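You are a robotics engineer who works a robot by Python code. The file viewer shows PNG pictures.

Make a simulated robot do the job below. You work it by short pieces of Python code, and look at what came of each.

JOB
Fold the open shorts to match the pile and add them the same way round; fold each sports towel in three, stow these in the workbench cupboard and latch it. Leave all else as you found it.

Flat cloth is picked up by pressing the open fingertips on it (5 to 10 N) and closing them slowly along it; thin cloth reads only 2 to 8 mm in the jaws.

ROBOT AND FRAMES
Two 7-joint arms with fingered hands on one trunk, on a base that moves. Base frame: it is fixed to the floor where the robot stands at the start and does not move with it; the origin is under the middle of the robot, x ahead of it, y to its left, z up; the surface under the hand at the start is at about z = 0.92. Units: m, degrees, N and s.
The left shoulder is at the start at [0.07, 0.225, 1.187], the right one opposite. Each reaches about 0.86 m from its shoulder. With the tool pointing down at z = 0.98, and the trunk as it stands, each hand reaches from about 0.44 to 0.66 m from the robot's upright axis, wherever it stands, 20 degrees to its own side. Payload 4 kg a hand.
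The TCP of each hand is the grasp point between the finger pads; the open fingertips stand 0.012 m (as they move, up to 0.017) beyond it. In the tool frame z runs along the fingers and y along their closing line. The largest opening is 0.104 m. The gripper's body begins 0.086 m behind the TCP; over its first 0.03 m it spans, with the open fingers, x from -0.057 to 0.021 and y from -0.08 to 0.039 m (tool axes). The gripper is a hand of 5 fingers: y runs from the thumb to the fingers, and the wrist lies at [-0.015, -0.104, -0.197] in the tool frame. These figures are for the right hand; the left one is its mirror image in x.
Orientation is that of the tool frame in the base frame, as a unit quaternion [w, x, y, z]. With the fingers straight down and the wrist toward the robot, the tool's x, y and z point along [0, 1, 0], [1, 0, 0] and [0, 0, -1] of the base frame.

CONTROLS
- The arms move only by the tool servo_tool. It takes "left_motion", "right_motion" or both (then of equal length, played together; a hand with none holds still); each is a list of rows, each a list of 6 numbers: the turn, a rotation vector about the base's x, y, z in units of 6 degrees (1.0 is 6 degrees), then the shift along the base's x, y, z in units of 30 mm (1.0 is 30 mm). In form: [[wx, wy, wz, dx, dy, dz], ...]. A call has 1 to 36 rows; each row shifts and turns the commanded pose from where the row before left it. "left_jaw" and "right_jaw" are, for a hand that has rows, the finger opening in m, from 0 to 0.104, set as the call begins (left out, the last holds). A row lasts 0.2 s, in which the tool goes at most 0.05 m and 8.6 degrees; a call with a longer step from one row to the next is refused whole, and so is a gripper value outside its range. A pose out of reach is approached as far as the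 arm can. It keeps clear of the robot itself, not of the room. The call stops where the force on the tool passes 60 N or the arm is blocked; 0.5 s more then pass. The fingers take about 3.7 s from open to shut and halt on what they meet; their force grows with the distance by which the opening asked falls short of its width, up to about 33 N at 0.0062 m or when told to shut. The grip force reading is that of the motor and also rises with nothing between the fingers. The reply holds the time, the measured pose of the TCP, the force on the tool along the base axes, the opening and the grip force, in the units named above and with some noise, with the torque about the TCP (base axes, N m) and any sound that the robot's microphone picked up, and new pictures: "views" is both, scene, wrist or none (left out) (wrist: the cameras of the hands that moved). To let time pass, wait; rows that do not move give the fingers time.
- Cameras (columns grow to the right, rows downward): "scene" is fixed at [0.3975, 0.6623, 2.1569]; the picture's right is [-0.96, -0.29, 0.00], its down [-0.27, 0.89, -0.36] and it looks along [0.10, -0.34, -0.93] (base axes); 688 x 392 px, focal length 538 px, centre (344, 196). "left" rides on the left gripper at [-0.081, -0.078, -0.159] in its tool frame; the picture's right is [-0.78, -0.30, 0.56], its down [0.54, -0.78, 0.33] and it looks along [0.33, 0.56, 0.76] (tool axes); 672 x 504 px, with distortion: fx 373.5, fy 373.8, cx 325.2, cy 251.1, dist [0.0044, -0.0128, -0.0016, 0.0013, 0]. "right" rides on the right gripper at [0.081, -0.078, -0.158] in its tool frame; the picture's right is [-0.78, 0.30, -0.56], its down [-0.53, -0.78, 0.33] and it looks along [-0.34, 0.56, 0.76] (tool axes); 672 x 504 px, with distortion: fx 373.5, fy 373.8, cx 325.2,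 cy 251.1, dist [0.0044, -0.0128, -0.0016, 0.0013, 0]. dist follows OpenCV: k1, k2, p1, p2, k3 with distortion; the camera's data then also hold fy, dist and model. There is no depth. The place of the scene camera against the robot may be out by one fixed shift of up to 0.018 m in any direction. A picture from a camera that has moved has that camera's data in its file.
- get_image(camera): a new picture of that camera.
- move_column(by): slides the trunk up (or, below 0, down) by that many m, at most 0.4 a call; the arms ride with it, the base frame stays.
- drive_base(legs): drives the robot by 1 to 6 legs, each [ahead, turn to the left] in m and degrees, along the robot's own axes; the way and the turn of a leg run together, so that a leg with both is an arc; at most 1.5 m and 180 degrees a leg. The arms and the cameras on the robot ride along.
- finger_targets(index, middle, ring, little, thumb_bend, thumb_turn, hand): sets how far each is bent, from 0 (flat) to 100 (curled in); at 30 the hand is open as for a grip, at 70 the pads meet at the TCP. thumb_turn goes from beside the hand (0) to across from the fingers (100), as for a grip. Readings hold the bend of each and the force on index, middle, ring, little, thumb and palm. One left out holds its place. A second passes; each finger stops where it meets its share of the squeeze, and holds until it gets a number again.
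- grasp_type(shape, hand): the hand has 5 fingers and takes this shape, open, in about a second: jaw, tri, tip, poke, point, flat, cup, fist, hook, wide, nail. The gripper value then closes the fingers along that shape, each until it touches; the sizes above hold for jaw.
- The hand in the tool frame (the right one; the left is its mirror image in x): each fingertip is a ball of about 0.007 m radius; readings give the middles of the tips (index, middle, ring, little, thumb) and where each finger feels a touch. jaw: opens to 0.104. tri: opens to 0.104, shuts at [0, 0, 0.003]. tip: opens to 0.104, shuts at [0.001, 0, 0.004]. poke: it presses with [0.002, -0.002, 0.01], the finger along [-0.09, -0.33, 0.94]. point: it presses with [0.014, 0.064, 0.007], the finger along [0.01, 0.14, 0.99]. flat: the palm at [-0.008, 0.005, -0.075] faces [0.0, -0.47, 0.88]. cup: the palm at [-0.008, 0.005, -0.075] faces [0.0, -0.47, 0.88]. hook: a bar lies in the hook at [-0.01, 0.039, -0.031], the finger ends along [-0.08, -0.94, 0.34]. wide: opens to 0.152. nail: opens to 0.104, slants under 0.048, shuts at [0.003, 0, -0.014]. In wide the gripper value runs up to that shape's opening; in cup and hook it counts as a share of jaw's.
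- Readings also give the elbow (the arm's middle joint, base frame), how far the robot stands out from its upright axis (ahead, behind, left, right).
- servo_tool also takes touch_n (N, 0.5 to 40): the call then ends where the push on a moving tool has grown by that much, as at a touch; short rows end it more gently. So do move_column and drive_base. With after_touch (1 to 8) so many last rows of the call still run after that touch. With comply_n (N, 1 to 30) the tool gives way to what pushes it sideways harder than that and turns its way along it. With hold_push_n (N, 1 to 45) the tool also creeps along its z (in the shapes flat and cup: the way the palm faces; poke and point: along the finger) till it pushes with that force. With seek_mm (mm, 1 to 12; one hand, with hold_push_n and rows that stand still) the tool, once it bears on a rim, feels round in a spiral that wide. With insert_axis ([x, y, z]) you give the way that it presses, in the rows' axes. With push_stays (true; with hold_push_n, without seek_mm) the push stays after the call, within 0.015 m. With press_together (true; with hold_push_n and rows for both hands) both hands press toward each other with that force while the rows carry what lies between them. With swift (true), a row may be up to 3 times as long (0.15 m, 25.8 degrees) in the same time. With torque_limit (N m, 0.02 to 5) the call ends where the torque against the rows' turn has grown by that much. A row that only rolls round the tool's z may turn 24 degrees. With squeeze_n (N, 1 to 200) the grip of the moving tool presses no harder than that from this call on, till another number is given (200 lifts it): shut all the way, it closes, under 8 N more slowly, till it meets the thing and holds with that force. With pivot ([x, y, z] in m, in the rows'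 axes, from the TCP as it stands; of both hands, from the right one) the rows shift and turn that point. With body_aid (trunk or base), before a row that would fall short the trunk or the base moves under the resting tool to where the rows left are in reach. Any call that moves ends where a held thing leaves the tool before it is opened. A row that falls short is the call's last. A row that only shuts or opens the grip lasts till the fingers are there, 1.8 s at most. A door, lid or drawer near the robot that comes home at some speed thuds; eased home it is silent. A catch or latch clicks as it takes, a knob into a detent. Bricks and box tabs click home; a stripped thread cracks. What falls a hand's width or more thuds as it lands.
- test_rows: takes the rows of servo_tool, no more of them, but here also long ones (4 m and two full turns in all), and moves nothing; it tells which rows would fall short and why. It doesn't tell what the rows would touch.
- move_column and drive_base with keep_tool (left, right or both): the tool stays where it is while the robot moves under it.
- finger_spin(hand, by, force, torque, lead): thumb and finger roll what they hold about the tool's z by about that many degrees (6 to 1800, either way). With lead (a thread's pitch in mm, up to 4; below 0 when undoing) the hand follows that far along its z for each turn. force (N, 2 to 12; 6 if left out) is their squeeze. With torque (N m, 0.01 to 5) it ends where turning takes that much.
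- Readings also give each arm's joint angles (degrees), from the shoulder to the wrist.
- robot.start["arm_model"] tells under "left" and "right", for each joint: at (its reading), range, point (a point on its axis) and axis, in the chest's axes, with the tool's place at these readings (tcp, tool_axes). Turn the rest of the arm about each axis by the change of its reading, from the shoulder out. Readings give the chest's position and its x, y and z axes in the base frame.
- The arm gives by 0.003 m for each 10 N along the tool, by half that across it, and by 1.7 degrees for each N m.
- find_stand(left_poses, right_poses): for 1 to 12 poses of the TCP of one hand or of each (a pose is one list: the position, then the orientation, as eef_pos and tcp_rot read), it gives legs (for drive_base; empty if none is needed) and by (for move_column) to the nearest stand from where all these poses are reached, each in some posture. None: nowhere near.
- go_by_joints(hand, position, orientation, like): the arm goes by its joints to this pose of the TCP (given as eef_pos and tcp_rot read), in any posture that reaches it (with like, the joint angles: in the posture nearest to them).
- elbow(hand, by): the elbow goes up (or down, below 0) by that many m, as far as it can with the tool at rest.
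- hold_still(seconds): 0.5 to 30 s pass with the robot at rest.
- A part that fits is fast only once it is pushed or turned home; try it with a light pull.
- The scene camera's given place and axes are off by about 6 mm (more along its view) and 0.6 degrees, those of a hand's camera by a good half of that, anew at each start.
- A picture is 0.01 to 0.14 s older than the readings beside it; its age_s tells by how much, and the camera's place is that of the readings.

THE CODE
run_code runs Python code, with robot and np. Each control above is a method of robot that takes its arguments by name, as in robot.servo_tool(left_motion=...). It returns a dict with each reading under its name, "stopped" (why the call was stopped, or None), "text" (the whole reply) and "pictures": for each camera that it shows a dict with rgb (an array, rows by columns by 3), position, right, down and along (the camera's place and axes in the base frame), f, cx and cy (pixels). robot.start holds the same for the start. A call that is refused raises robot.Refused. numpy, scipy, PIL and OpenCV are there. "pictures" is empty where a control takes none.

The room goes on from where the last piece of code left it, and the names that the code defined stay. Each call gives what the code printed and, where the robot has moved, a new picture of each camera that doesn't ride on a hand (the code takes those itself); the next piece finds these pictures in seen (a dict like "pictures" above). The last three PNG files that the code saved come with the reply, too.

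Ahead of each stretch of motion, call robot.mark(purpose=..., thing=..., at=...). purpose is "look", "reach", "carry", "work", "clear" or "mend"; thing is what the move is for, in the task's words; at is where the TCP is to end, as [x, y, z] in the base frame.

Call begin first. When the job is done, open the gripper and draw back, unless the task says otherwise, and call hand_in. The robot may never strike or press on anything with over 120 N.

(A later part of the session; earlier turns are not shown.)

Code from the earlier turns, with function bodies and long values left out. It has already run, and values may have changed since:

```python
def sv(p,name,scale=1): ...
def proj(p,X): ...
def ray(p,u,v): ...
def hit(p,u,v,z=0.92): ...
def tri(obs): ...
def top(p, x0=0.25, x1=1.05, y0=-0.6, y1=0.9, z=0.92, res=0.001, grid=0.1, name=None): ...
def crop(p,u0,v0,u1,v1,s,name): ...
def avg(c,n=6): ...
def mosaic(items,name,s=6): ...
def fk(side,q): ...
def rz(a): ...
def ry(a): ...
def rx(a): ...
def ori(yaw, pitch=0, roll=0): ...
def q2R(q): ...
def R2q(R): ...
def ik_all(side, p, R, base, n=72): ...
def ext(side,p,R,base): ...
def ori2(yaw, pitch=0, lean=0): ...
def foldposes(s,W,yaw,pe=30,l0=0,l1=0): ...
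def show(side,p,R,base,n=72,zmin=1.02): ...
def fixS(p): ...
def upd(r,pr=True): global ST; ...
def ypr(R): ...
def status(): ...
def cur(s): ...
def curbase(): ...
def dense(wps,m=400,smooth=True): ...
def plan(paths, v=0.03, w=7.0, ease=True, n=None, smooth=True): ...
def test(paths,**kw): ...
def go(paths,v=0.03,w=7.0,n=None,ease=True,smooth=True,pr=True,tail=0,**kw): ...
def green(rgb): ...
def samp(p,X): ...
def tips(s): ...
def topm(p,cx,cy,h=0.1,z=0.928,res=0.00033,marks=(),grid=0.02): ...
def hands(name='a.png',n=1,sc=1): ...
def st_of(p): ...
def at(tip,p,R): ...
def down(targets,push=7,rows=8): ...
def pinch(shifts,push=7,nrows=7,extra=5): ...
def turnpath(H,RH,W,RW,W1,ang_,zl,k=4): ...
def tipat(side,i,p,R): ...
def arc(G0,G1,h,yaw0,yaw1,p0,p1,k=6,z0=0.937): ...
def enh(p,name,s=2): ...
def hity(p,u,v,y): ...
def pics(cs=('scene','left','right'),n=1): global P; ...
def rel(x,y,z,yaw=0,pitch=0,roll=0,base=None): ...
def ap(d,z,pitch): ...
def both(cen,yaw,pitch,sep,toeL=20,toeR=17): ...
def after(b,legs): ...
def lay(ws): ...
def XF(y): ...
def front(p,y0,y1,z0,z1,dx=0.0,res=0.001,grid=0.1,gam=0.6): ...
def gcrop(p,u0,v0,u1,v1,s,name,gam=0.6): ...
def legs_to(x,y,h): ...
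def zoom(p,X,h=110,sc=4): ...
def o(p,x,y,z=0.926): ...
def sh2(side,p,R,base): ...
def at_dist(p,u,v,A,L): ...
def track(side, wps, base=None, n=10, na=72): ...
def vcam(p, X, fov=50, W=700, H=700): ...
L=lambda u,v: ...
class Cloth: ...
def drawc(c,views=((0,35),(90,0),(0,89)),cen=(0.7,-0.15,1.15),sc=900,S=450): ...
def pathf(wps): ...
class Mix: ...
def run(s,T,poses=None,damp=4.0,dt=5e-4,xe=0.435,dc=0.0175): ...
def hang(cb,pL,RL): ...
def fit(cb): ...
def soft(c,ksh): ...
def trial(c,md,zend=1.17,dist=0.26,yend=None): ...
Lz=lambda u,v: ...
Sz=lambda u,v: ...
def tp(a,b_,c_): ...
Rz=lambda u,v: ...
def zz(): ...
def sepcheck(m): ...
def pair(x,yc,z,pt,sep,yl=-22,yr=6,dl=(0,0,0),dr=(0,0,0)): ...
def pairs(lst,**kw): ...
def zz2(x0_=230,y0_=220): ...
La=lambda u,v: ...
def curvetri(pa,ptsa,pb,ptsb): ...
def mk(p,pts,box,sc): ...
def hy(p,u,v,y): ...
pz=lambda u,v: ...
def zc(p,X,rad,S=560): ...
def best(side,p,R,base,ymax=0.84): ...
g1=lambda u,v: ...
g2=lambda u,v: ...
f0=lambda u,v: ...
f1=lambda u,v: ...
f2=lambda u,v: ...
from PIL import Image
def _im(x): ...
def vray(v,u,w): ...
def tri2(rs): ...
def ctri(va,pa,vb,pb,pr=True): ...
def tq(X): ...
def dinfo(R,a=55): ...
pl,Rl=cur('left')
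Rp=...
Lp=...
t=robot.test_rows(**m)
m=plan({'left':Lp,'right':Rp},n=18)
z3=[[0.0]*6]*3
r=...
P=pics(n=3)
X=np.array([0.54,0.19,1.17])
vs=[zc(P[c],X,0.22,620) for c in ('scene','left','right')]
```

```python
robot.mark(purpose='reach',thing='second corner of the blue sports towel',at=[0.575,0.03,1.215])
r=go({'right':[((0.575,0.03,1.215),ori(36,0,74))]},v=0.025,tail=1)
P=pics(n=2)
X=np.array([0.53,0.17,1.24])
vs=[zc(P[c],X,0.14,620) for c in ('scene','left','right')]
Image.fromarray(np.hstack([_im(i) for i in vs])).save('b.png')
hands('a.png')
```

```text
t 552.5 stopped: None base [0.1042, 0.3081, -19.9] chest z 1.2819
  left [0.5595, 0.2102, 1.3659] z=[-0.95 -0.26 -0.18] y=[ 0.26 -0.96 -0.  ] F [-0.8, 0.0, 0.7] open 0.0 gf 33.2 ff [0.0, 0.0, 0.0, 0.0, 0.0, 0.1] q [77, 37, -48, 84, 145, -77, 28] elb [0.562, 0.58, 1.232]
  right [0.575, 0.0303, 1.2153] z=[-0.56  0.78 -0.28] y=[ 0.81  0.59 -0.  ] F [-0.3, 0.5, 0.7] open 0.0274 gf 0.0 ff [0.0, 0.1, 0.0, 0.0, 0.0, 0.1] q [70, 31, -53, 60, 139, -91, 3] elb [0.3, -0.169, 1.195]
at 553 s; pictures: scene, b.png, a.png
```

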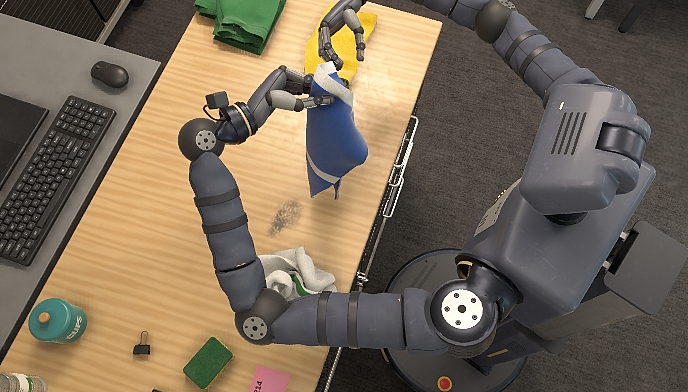

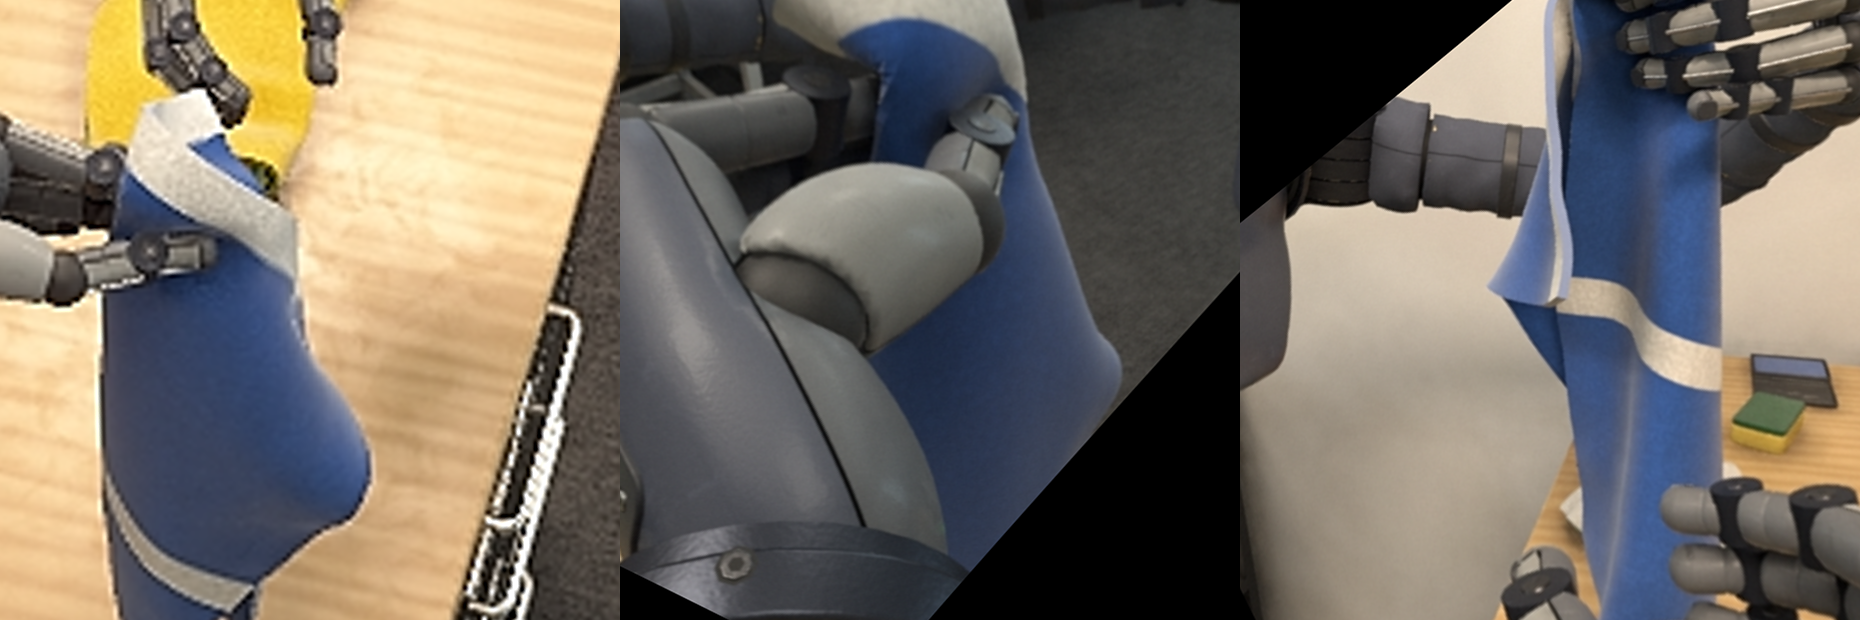

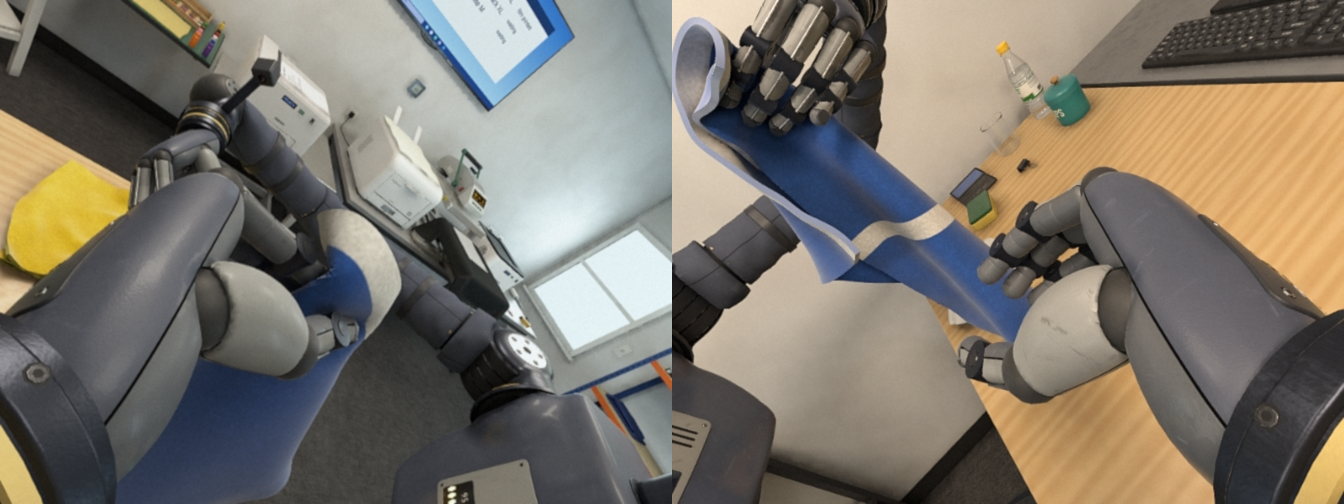

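```python
print(P['right']['position'])
o_,d_=vray(vs[2],323,300)
for t_ in (0.2,0.22,0.24,0.26,0.28,0.30):
    Y=o_+t_*d_; print(t_,Y.round(3),np.round(proj(vs[0],Y)),np.round(proj(vs[1],Y)))
print('bulge',tri2([vray(vs[0],369,470),vray(vs[1],500,375),vray(vs[2],250,288)]))
eS=[(292,222),(296,260),(298,295),(305,330)]
eR=[(308,10),(308,60),(314,110),(316,160),(322,210),(330,255),(328,298)]
ctri(vs[0],eS,vs[2],eR)
v=zc(P['scene'],np.array([0.525,0.17,1.27]),0.07,700); v2=zc(P['right'],np.array([0.525,0.17,1.27]),0.07,700)
Image.fromarray(np.hstack([v['rgb'],v2['rgb']])).save('b.png')
```

```text
[ 0.5883 -0.1198  1.3363]
0.2 [0.554 0.068 1.277] [314.  72.] [123. 165.]
0.22 [0.551 0.087 1.271] [311. 114.] [154. 191.]
0.24 [0.548 0.106 1.265] [308. 156.] [186. 216.]
0.26 [0.544 0.125 1.259] [305. 198.] [219. 243.]
0.28 [0.541 0.143 1.253] [302. 241.] [252. 270.]
0.3 [0.537 0.162 1.248] [299. 284.] [286. 298.]
bulge (array([0.48434014, 0.24066724, 1.22733222]), [0.005338399374988539, 0.006032251449171662, 0.0030969328785199596])
(292, 222) [330. 255.] [0.5438 0.1458 1.2718] 0.0007
(296, 260) [324. 224.] [0.5366 0.1691 1.2797] 0.0
(298, 295) [318. 177.] [0.5287 0.1952 1.2962] 0.0
(305, 330) [308.  60.] [0.5145 0.2395 1.3487] 0.0005
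at 553 s; pictures: b.png
```

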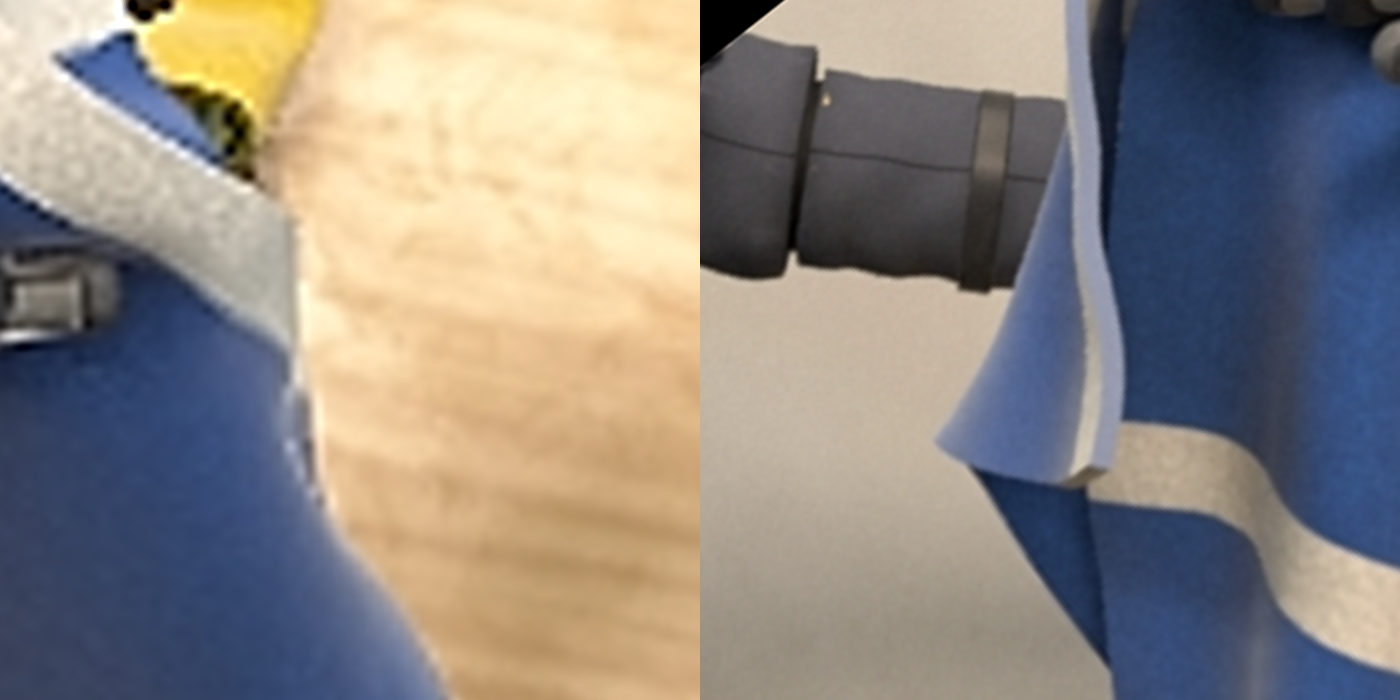

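```python
Pa=P
r=go({'right':[((0.555,0.075,1.262),ori(14,0,76))]},v=0.02,tail=1,right_jaw=0.024)
P=pics(n=2)
X=np.array([0.535,0.16,1.26])
va=zc(Pa['right'],X,0.07,700); vb=zc(P['right'],X,0.07,700)
Image.fromarray(np.hstack([va['rgb'],vb['rgb']])).save('b.png')
hands('a.png')
```

```text
t 554.3 stopped: None base [0.1042, 0.3081, -19.9] chest z 1.281
  left [0.5596, 0.21, 1.3655] z=[-0.95 -0.26 -0.18] y=[ 0.26 -0.96 -0.  ] F [-0.6, 0.2, 1.4] open 0.0 gf 33.0 ff [0.0, 0.0, 0.1, 0.0, 0.0, 0.1] q [77, 37, -48, 84, 145, -77, 28] elb [0.563, 0.58, 1.231]
  right [0.555, 0.0749, 1.2617] z=[-0.24  0.94 -0.24] y=[ 0.97  0.24 -0.  ] F [0.1, 1.2, 1.8] open 0.0224 gf 0.1 ff [0.0, 0.1, 0.0, 0.1, 0.0, 0.1] q [65, 47, -52, 95, 134, -56, 26] elb [0.218, -0.219, 1.193]
at 554 s; pictures: scene, b.png, a.png
```

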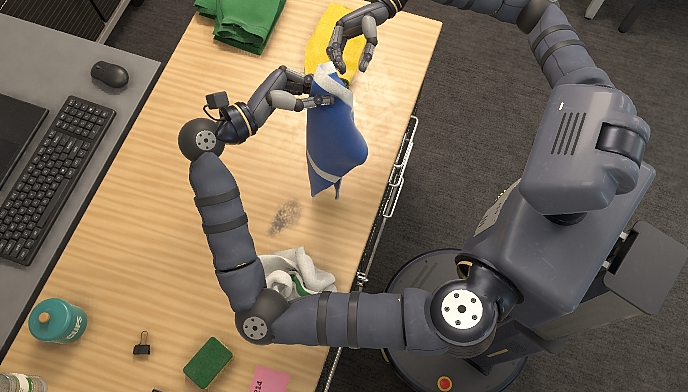

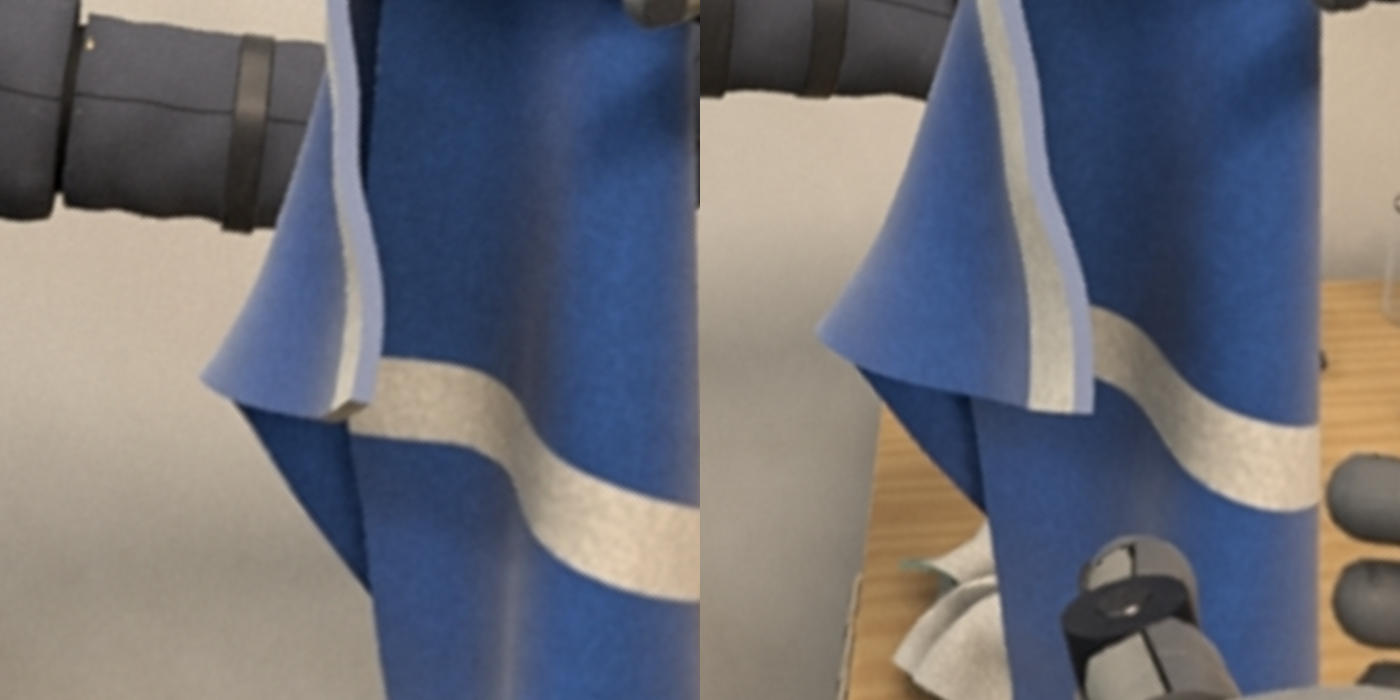

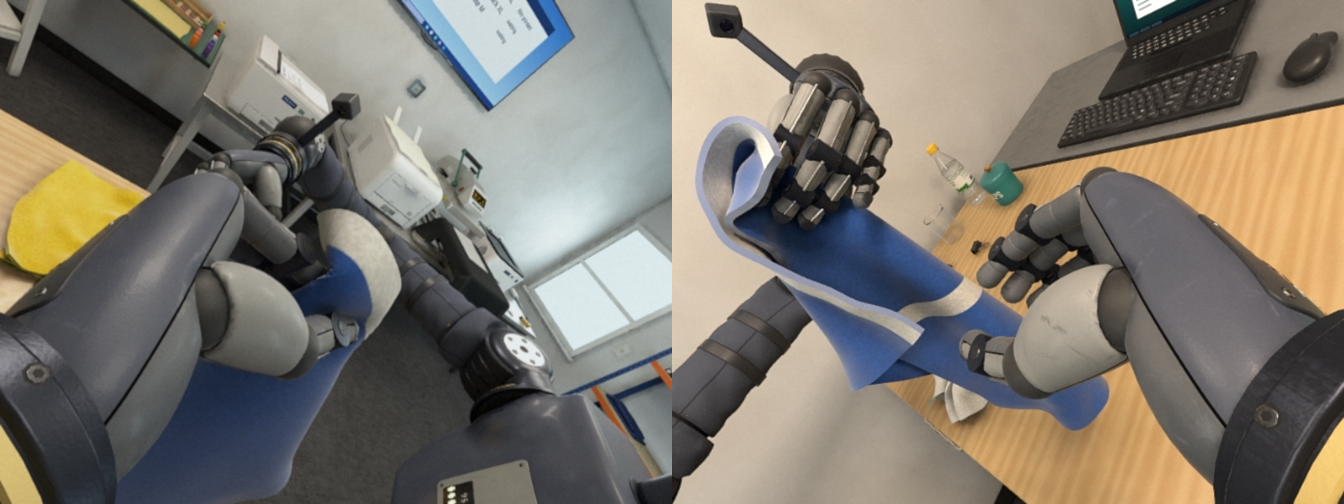

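```python
print(va['position'],vb['position'])
for nm,a_,b_ in [('corner mid',(365,402),(384,414)),('stripe end on long edge',(329,415),(330,411)),('bulge',(202,378),(118,332))]:
    print(nm,tri2([vray(va,*a_),vray(vb,*b_)]))
print('short edge')
E=ctri(vb,[(384,380),(383,320),(370,265),(345,210),(330,140),(325,70),(308,10)],va,[(365,402),(372,340),(374,280),(363,220),(349,170),(348,100),(341,40),(335,0)])
print('A-D edge')
ctri(vb,[(275,420),(288,520),(302,620)],va,[(350,425),(358,500),(372,580),(388,690)])
print('long edge')
ctri(vb,[(290,403),(240,392),(190,375)],va,[(329,415),(290,413),(250,404),(202,378)])
print(tips('right'))
T=np.array(tips('right'))
for i in (4,0,1): print(i,np.round(proj(vb,T[i])))
```

```text
[ 0.5883 -0.1198  1.3363] [ 0.512  -0.0731  1.3779]
corner mid (array([0.54039503, 0.14565972, 1.25344903]), [0.00038354116954927565, 0.00038354116954907426])
stripe end on long edge (array([0.53080165, 0.15968262, 1.2463189 ]), [0.00011119643857689389, 0.00011119643857681683])
bulge (array([0.48234729, 0.23303827, 1.2308866 ]), [0.0003146836204481077, 0.0003146836204482307])
short edge
(384, 380) [368. 374.] [0.5406 0.1497 1.2583] 0.0001
(383, 320) [373. 313.] [0.5407 0.1537 1.2693] 0.0001
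(370, 265) [371. 263.] [0.539  0.1611 1.2777] 0.0001
(345, 210) [362. 215.] [0.5352 0.1719 1.2852] 0.0
(330, 140) [349. 145.] [0.5323 0.173  1.2994] 0.0001
(325, 70) [345.  75.] [0.5315 0.1733 1.3132] 0.0
(308, 10) [338.  21.] [0.5289 0.1793 1.3234] 0.0
A-D edge
(275, 420) [357. 492.] [0.5221 0.2374 1.2006] 0.0
(288, 520) [377. 617.] [0.5255 0.25   1.1593] 0.0
(302, 620) [388. 690.] [0.5303 0.2195 1.1502] 0.0043
long edge
(290, 403) [305. 414.] [0.5233 0.1707 1.2426] 0.0
(240, 392) [270. 408.] [0.5128 0.1819 1.2398] 0.0
(190, 375) [232. 394.] [0.5017 0.1914 1.2396] 0.0
[[0.5725 0.0849 1.267 ]
 [0.5729 0.0804 1.2507]
 [0.576  0.0748 1.2355]
 [0.5813 0.0591 1.2234]
 [0.5346 0.0734 1.2605]]
4 [407. 622.]
0 [650. 522.]
1 [650. 628.]
at 554 s; pictures: none, as the robot has not moved
```

```python
Rg=ori(22,-4,75); print(Rg.round(2))
pg=np.array([0.529,0.168,1.258])
robot.mark(purpose='reach',thing='second corner of the blue sports towel',at=list(pg))
r=go({'right':[(pg-0.045*Rg[:,2],Rg),(pg,Rg)]},v=0.014,tail=1,right_jaw=0.028)
P=pics(n=2)
vs=[zc(P[c],pg,0.05,620) for c in ('scene','right')]
Image.fromarray(np.hstack([_im(i) for i in vs])).save('b.png')
```

```text
[[-0.1   0.9  -0.43]
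 [ 0.24  0.44  0.87]
 [ 0.97 -0.02 -0.26]]
t 556.7 stopped: None base [0.1042, 0.3081, -19.9] chest z 1.2817
  left [0.5595, 0.21, 1.3654] z=[-0.95 -0.26 -0.18] y=[ 0.26 -0.96 -0.  ] F [-0.8, 0.0, 1.7] open 0.0 gf 33.2 ff [0.1, 0.0, 0.0, 0.0, 0.0, 0.0] q [76, 37, -48, 84, 145, -77, 28] elb [0.562, 0.58, 1.231]
  right [0.5285, 0.1679, 1.2579] z=[-0.43  0.87 -0.26] y=[ 0.9   0.44 -0.02] F [0.8, 0.8, 1.2] open 0.0261 gf 0.2 ff [0.0, 0.0, 0.1, 0.1, 0.0, 0.0] q [68, 38, -56, 99, 132, -56, 28] elb [0.265, -0.193, 1.189]
at 557 s; pictures: scene, b.png
```

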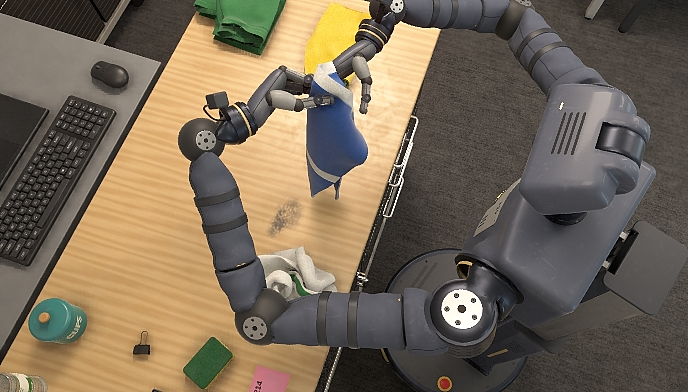

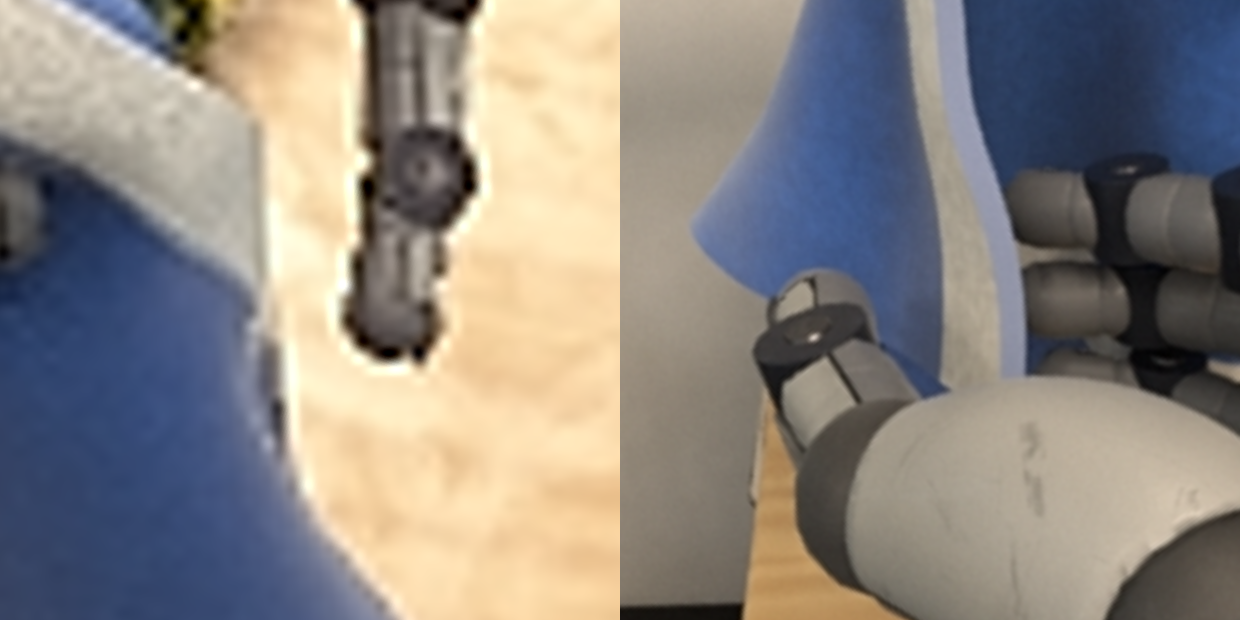

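```python
r=robot.servo_tool(right_motion=[[0.0]*6]*7,right_jaw=0.0); upd(r)
P=pics(n=2)
vs=[zc(P[c],pg,0.07,620) for c in ('scene','right')]
Image.fromarray(np.hstack([_im(i) for i in vs])).save('b.png')
hands('a.png')
```

```text
t 559.7 stopped: None base [0.1042, 0.3081, -19.9] chest z 1.2817
  left [0.5595, 0.21, 1.3653] z=[-0.95 -0.26 -0.18] y=[ 0.26 -0.96 -0.  ] F [-1.0, -0.2, 1.1] open 0.0 gf 33.2 ff [0.1, 0.0, 0.1, 0.1, 0.0, 0.0] q [76, 37, -48, 84, 145, -77, 28] elb [0.562, 0.58, 1.231]
  right [0.5286, 0.1677, 1.2582] z=[-0.43  0.87 -0.26] y=[ 0.9   0.44 -0.02] F [1.0, 1.0, 2.1] open 0.0 gf 33.2 ff [0.0, 0.0, 0.0, 0.0, 0.0, 0.0] q [68, 38, -56, 99, 132, -56, 28] elb [0.265, -0.193, 1.189]
at 560 s; pictures: scene, b.png, a.png
```

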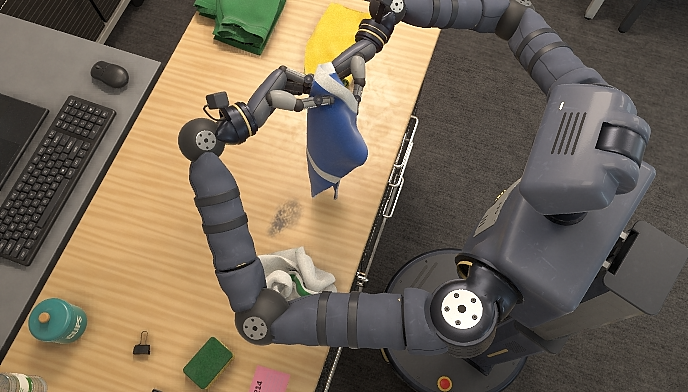

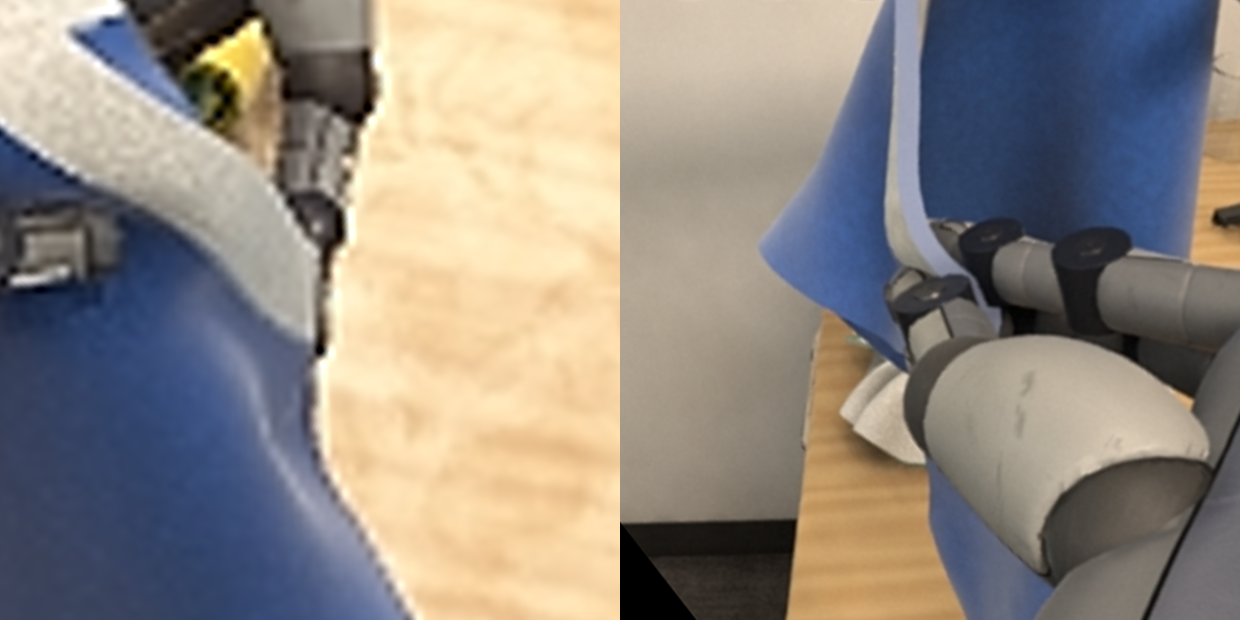

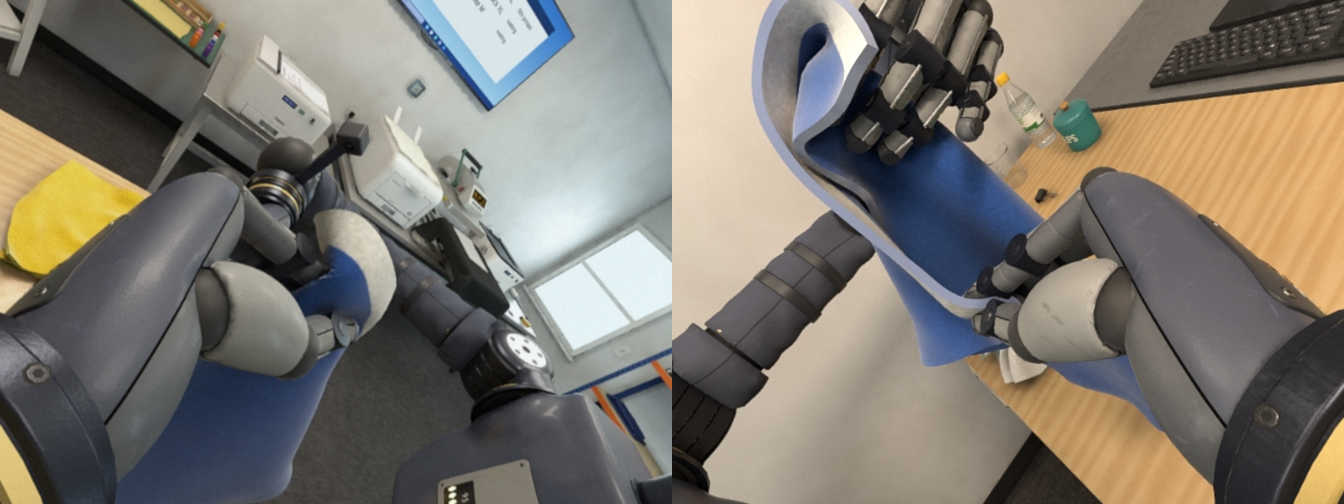

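```python
R1=[((0.535,0.125,1.305),ori(28,-4,52)),((0.545,0.102,1.37),ori(38,-5,22))]
L1=[((0.555,0.212,1.36),ori(-66,0,-79)),((0.545,0.215,1.35),ori(-52,0,-76))]
R2=[((0.547,0.102,1.39),ori(44,-6,12)),((0.55,0.105,1.415),ori(56,-8,-2)),((0.55,0.11,1.44),ori(72,-10,-20)),((0.55,0.115,1.45),ori(85,-10,-35))]
L2=[((0.546,0.218,1.345),ori(-51,0,-76)),((0.575,0.25,1.335),ori(-50,0,-76)),((0.615,0.30,1.29),ori(-50,0,-75)),((0.63,0.31,1.24),ori(-52,0,-75))]
m=plan({'left':L1+L2,'right':R1+R2},v=0.03,w=7.5); t=robot.test_rows(**m); print(len(m['left_motion']),t['text'][:300]); sepcheck(m)
track('left',L1+L2,curbase(),n=6); track('right',R1+R2,curbase(),n=8)
```

```text
20 every row is in reach
left fingertips at the last pose, as now bent (base frame): [[0.627, 0.304, 1.246], [0.63, 0.308, 1.228], [0.635, 0.314, 1.214], [0.672, 0.292, 1.202], [0.62, 0.316, 1.24]]
right fingertips at the last pose, as now bent (base frame): [[0.547, 0.118, 1.442], [0.562, 0.118, 1.453
[0.117 0.113 0.109 0.105 0.104 0.104 0.107 0.112 0.116 0.122 0.13  0.147
 0.168 0.191 0.22  0.245 0.263 0.281 0.293 0.298]
   (array([0.56, 0.21, 1.36]), 24, [73, 42, -45, 93, 140, -68, 34], array([0.55, 0.61, 1.22]))
   (array([0.55, 0.22, 1.35]), 29, [76, 55, -52, 108, 135, -50, 41], array([0.52, 0.67, 1.24]))
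   (array([0.55, 0.22, 1.35]), 30, [74, 55, -52, 109, 134, -49, 42], array([0.52, 0.68, 1.24]))
   (array([0.57, 0.25, 1.34]), 24, [74, 60, -53, 105, 140, -53, 34], array([0.51, 0.7 , 1.24]))
   (array([0.61, 0.3 , 1.29]), 26, [58, 59, -38, 97, 138, -64, 26], array([0.49, 0.7 , 1.2 ]))
   (array([0.63, 0.31, 1.24]), 24, [54, 58, -40, 92, 140, -68, 17], array([0.49, 0.7 , 1.19]))
   (array([0.53, 0.13, 1.29]), 37, [80, 37, -57, 92, 127, -71, 27], array([ 0.29, -0.19,  1.25]))
   (array([0.54, 0.11, 1.34]), 28, [94, 31, -57, 82, 120, -87, 20], array([ 0.31, -0.17,  1.31]))
   (array([0.55, 0.1 , 1.38]), 23, [108, 27, -66, 76, 119, -92, 8], array([ 0.32, -0.15,  1.39]))
   (array([0.55, 0.1 , 1.39]), 24, [117, 26, -75, 74, 123, -91, 0], array([ 0.31, -0.14,  1.42]))
   (array([0.55, 0.1 , 1.41]), 25, [125, 23, -83, 71, 125, -90, -13], array([ 0.29, -0.12,  1.46]))
   (array([0.55, 0.11, 1.43]), 25, [127, 23, -80, 74, 121, -90, -24], array([ 0.29, -0.11,  1.47]))
   (array([0.55, 0.11, 1.44]), 30, [129, 25, -80, 80, 118, -85, -35], array([ 0.27, -0.12,  1.48]))
   (array([0.55, 0.12, 1.45]), 39, [131, 30, -81, 88, 118, -76, -44], array([ 0.25, -0.14,  1.48]))
at 560 s; pictures: scene
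```

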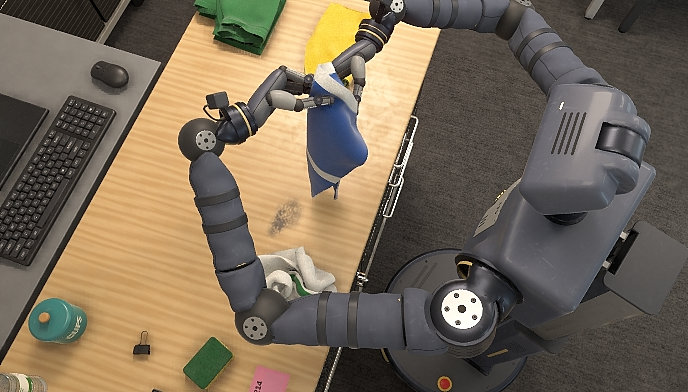

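```python
robot.mark(purpose='mend',thing='blue sports towel (change hands)',at=[0.55,0.115,1.45])
r=go({'left':L1,'right':R1},v=0.022,w=7,ease=False)
m=plan({'left':L2,'right':R2},n=17)
z3=[[0.0]*6]*4
r=robot.servo_tool(left_motion=z3+[list(x) for x in m['left_motion']],right_motion=z3+[list(x) for x in m['right_motion']],left_jaw=0.055); upd(r)
hands('a.png')
```

```text
t 562.5 stopped: None base [0.1042, 0.3081, -19.9] chest z 1.2827
  left [0.5446, 0.2149, 1.3502] z=[-0.77 -0.59 -0.24] y=[ 0.61 -0.79  0.  ] F [-0.4, -1.0, 1.3] open 0.0 gf 33.4 ff [0.0, 0.0, 0.0, 0.0, 0.0, 0.1] q [74, 54, -50, 108, 134, -51, 42] elb [0.525, 0.668, 1.237]
  right [0.5455, 0.1031, 1.3703] z=[-0.29  0.25 -0.92] y=[ 0.77  0.63 -0.08] F [-0.4, 0.8, 1.5] open 0.0 gf 33.5 ff [0.0, 0.1, 0.0, 0.0, 0.0, 0.0] q [104, 26, -61, 77, 116, -93, 12] elb [0.3199, -0.151, 1.367]
t 568.4 stopped: None base [0.1042, 0.3081, -19.9] chest z 1.2825
  left [0.6301, 0.3107, 1.2398] z=[-0.76 -0.6  -0.26] y=[ 0.62 -0.78 -0.01] F [-0.9, 0.2, 2.9] open 0.0554 gf 0.1 ff [0.0, 0.0, 0.0, 0.0, 0.1, 0.1] q [57, 61, -45, 93, 143, -66, 15] elb [0.487, 0.706, 1.199]
  right [0.5495, 0.1156, 1.4498] z=[ 0.55 -0.23 -0.81] y=[ 0.18  0.97 -0.15] F [-0.3, -1.1, 0.2] open 0.0 gf 33.0 ff [0.1, 0.1, 0.1, 0.1, 0.0, 0.0] q [114, 23, -55, 88, 101, -92, -39] elb [0.313, -0.132, 1.419]
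at 571 s; pictures: scene, a.png
```

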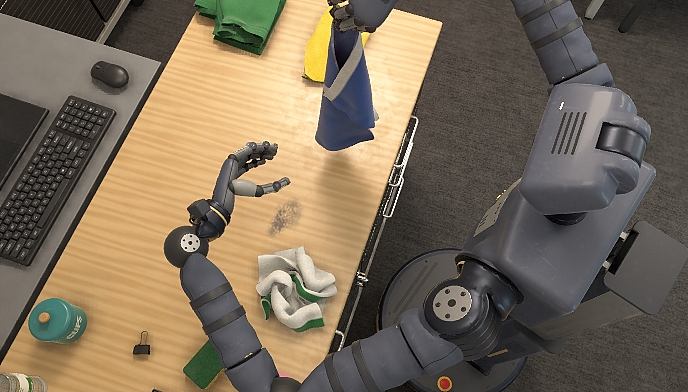

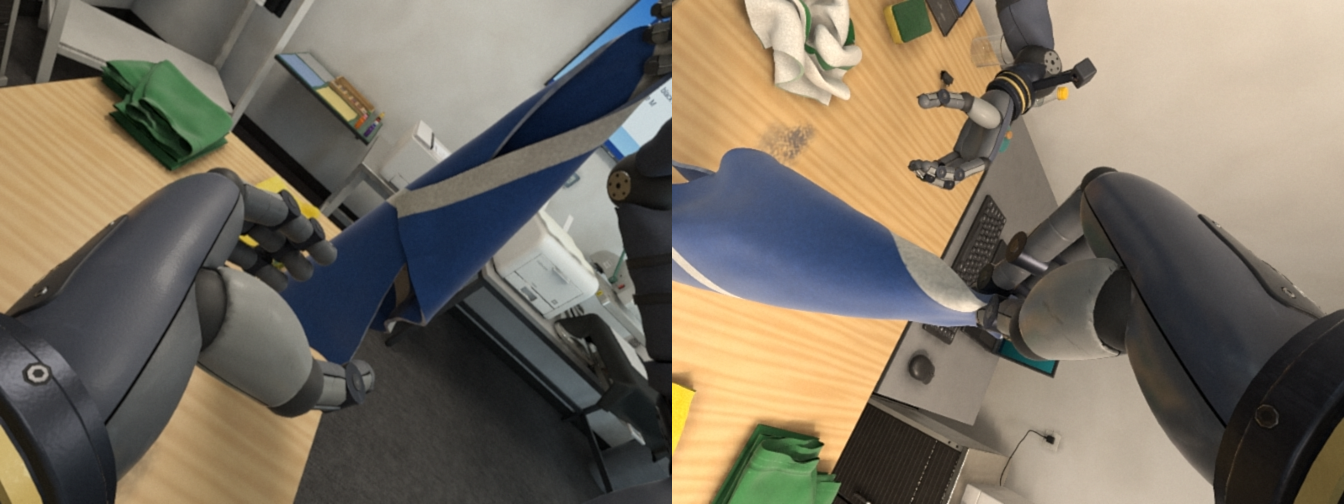

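```python
P=pics(n=3)
X=np.array([0.57,0.14,1.24])
vs=[zc(P[c],X,0.13,620) for c in ('scene','left','right')]
Image.fromarray(np.hstack([_im(i) for i in vs])).save('b.png')
print(P['right']['position'],P['left']['position'])
```

```text
[0.3822 0.0824 1.5422] [0.6847 0.455  1.3605]
at 576 s; pictures: b.png
```

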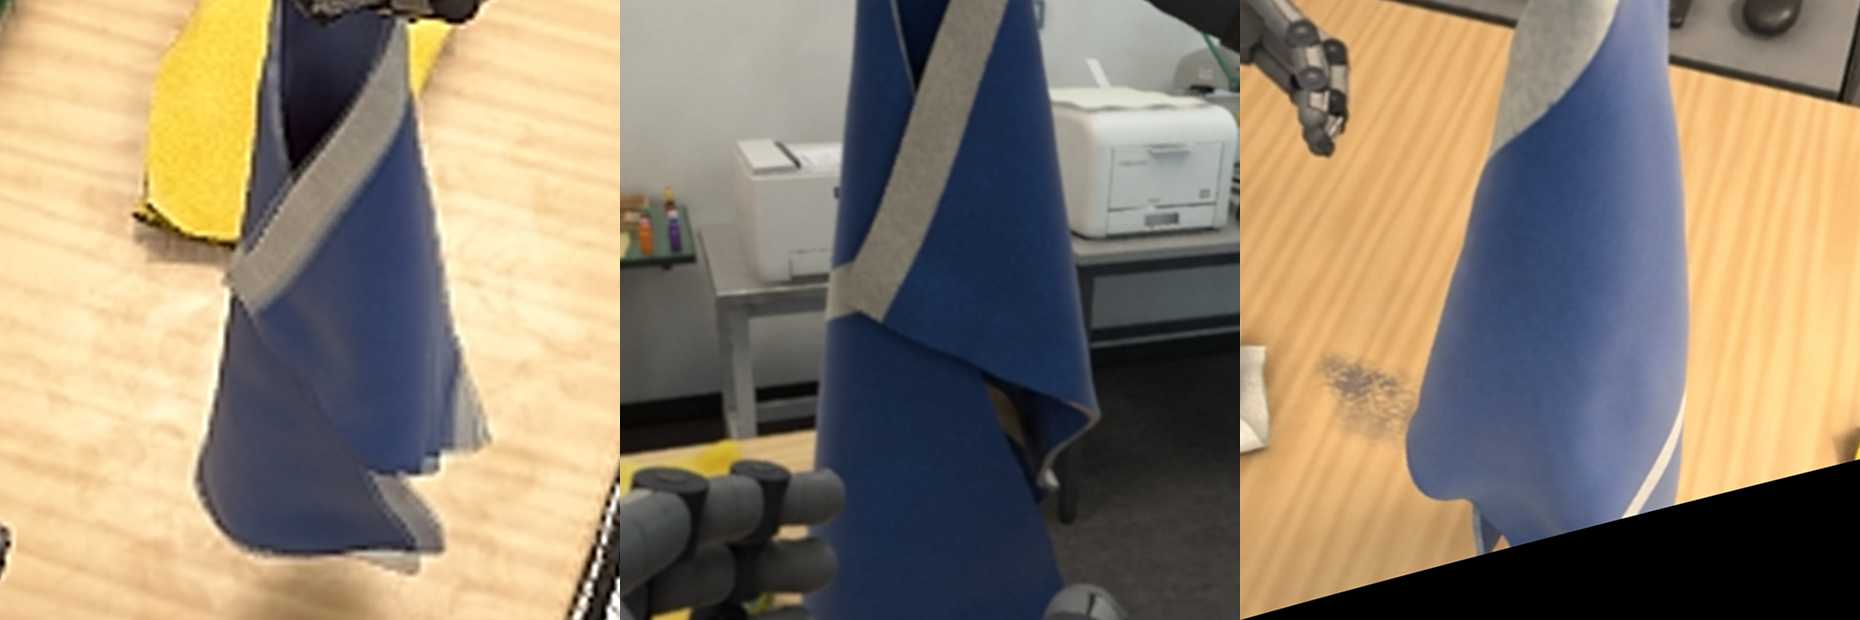

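```python
X=np.array([0.575,0.14,1.245])
v0=zc(P['scene'],X,0.06,700); v1=zc(P['left'],X,0.06,700)
Image.fromarray(np.hstack([v0['rgb'],v1['rgb']])).save('b.png')
print('corner',tri2([vray(vs[0],226,278),vray(vs[1],223,297)]))
print('stripe/long edge',tri2([vray(vs[0],254,314),vray(vs[1],262,321)]))
print('cross',tri2([vray(vs[0],293,172),vray(vs[1],296,92)]))
print('bulge',tri2([vray(vs[0],430,470),vray(vs[1],478,415),vray(vs[2],200,497)]))
T=np.array(tips('left'))
for i in (4,0,1): print(i,np.round(proj(P['scene'],T[i]),1),np.round(proj(P['left'],T[i]),1))
Image.fromarray(P['scene']['rgb']).crop((240,120,320,200)).resize((800,800),Image.BICUBIC).save('a.png')
```

```text
corner (array([0.60689124, 0.1413549 , 1.25025474]), [0.0006354235811941813, 0.0006354235811942004])
stripe/long edge (array([0.59261455, 0.14863203, 1.24053121]), [0.001074547211036908, 0.0010745472110368348])
cross (array([0.57654265, 0.13569347, 1.32976019]), [0.0024269936031834404, 0.0024269936031833203])
bulge (array([0.50163042, 0.1681391 , 1.18930529]), [0.00551495152814357, 0.0029629356009586816, 0.005280203880045948])
4 [290.3 180.2] [355.1 387.2]
0 [278.8 146.5] [322. 262.]
1 [277.2 151.5] [298.1 277.7]
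at 576 s; pictures: b.png, a.png
```

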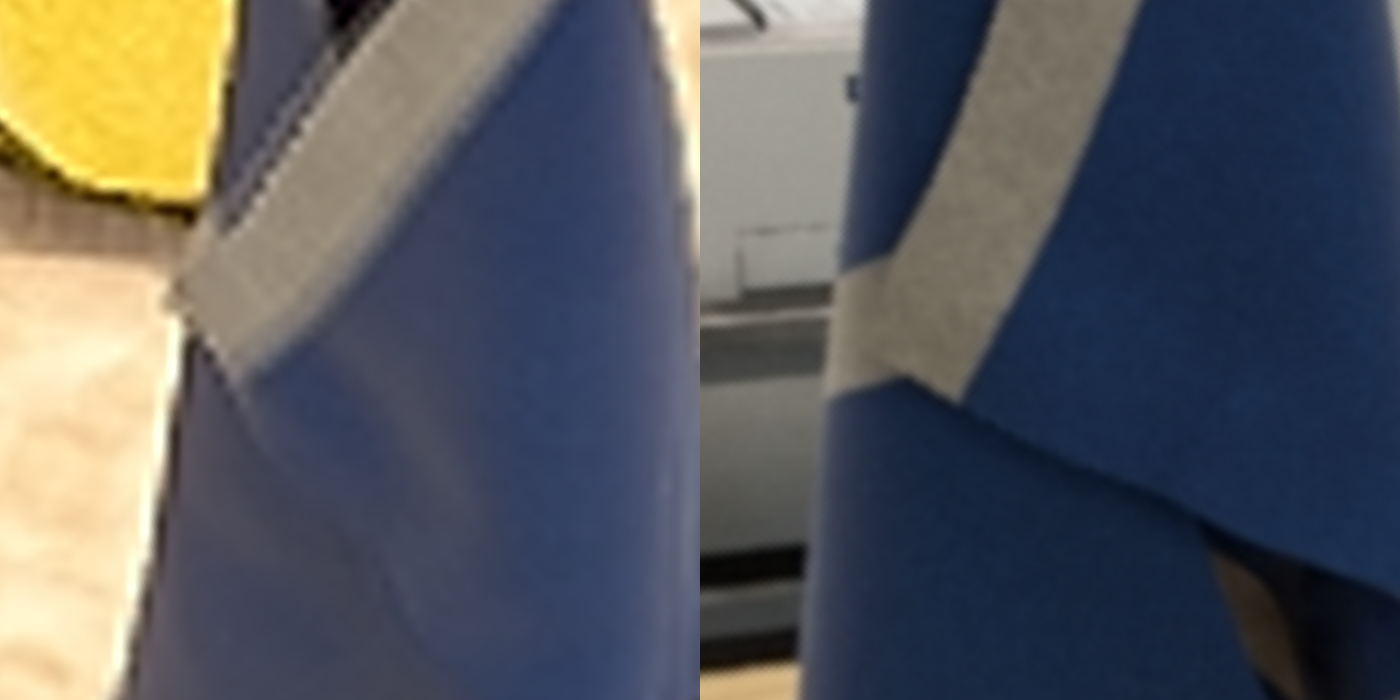

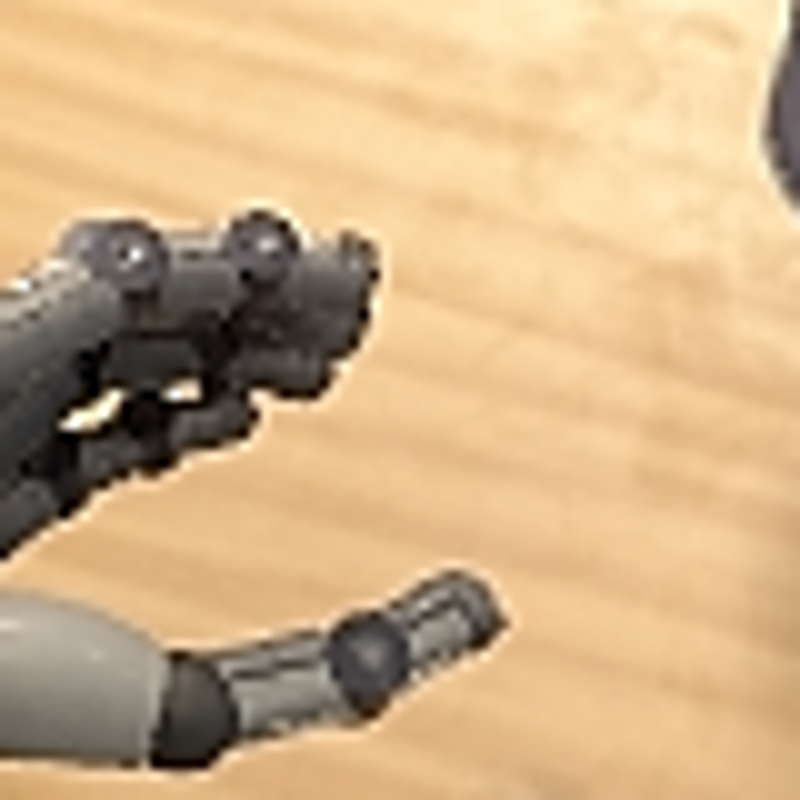

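```python
Rs=[((0.545,0.085,1.39),ori(85,-10,-38)),((0.56,0.15,1.335),ori(85,-10,-42)),((0.585,0.24,1.295),ori(85,-10,-45))]
Ls=[((0.66,0.335,1.20),ori(-52,0,-74)),((0.695,0.355,1.15),ori(-52,0,-73)),((0.715,0.365,1.11),ori(-52,0,-72))]
m=plan({'left':Ls,'right':Rs},v=0.022,w=7); t=robot.test_rows(**m); print(len(m['left_motion']),t['text'][:200])
if 'every row' in t['text']:
    robot.mark(purpose='work',thing='blue sports towel (free its corner)',at=[0.585,0.24,1.295])
    r=go({'left':Ls,'right':Rs},v=0.022,w=7,tail=1,left_jaw=0.028)
    P=pics(n=2)
    X=np.array([0.60,0.25,1.10])
    vs=[zc(P[c],X,0.15,620) for c in ('scene','left','right')]
    Image.fromarray(np.hstack([_im(i) for i in vs])).save('b.png')
    hands('a.png')
```

```text
14 every row is in reach
left fingertips at the last pose, as now bent (base frame): [[0.732, 0.333, 1.115], [0.736, 0.337, 1.099], [0.743, 0.342, 1.084], [0.757, 0.35, 1.073], [0.691, 0.391, 1.109]]
rig
t 579.9 stopped: None base [0.1042, 0.3081, -19.9] chest z 1.2825
  left [0.7153, 0.3644, 1.1104] z=[-0.75 -0.58 -0.31] y=[ 0.61 -0.79 -0.  ] F [-1.2, 0.8, 2.7] open 0.0267 gf 0.1 ff [0.0, 0.1, 0.0, 0.0, 0.1, 0.0] q [54, 50, -47, 60, 140, -83, -9] elb [0.507, 0.661, 1.164]
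  right [0.5847, 0.2385, 1.2948] z=[ 0.68 -0.23 -0.7 ] y=[ 0.21  0.97 -0.12] F [0.7, 0.8, 1.0] open 0.0 gf 33.4 ff [0.0, 0.0, 0.0, 0.0, 0.0, 0.1] q [100, 15, -68, 109, 71, -74, -18] elb [0.367, -0.1, 1.346]
at 580 s; pictures: scene, b.png, a.png
```

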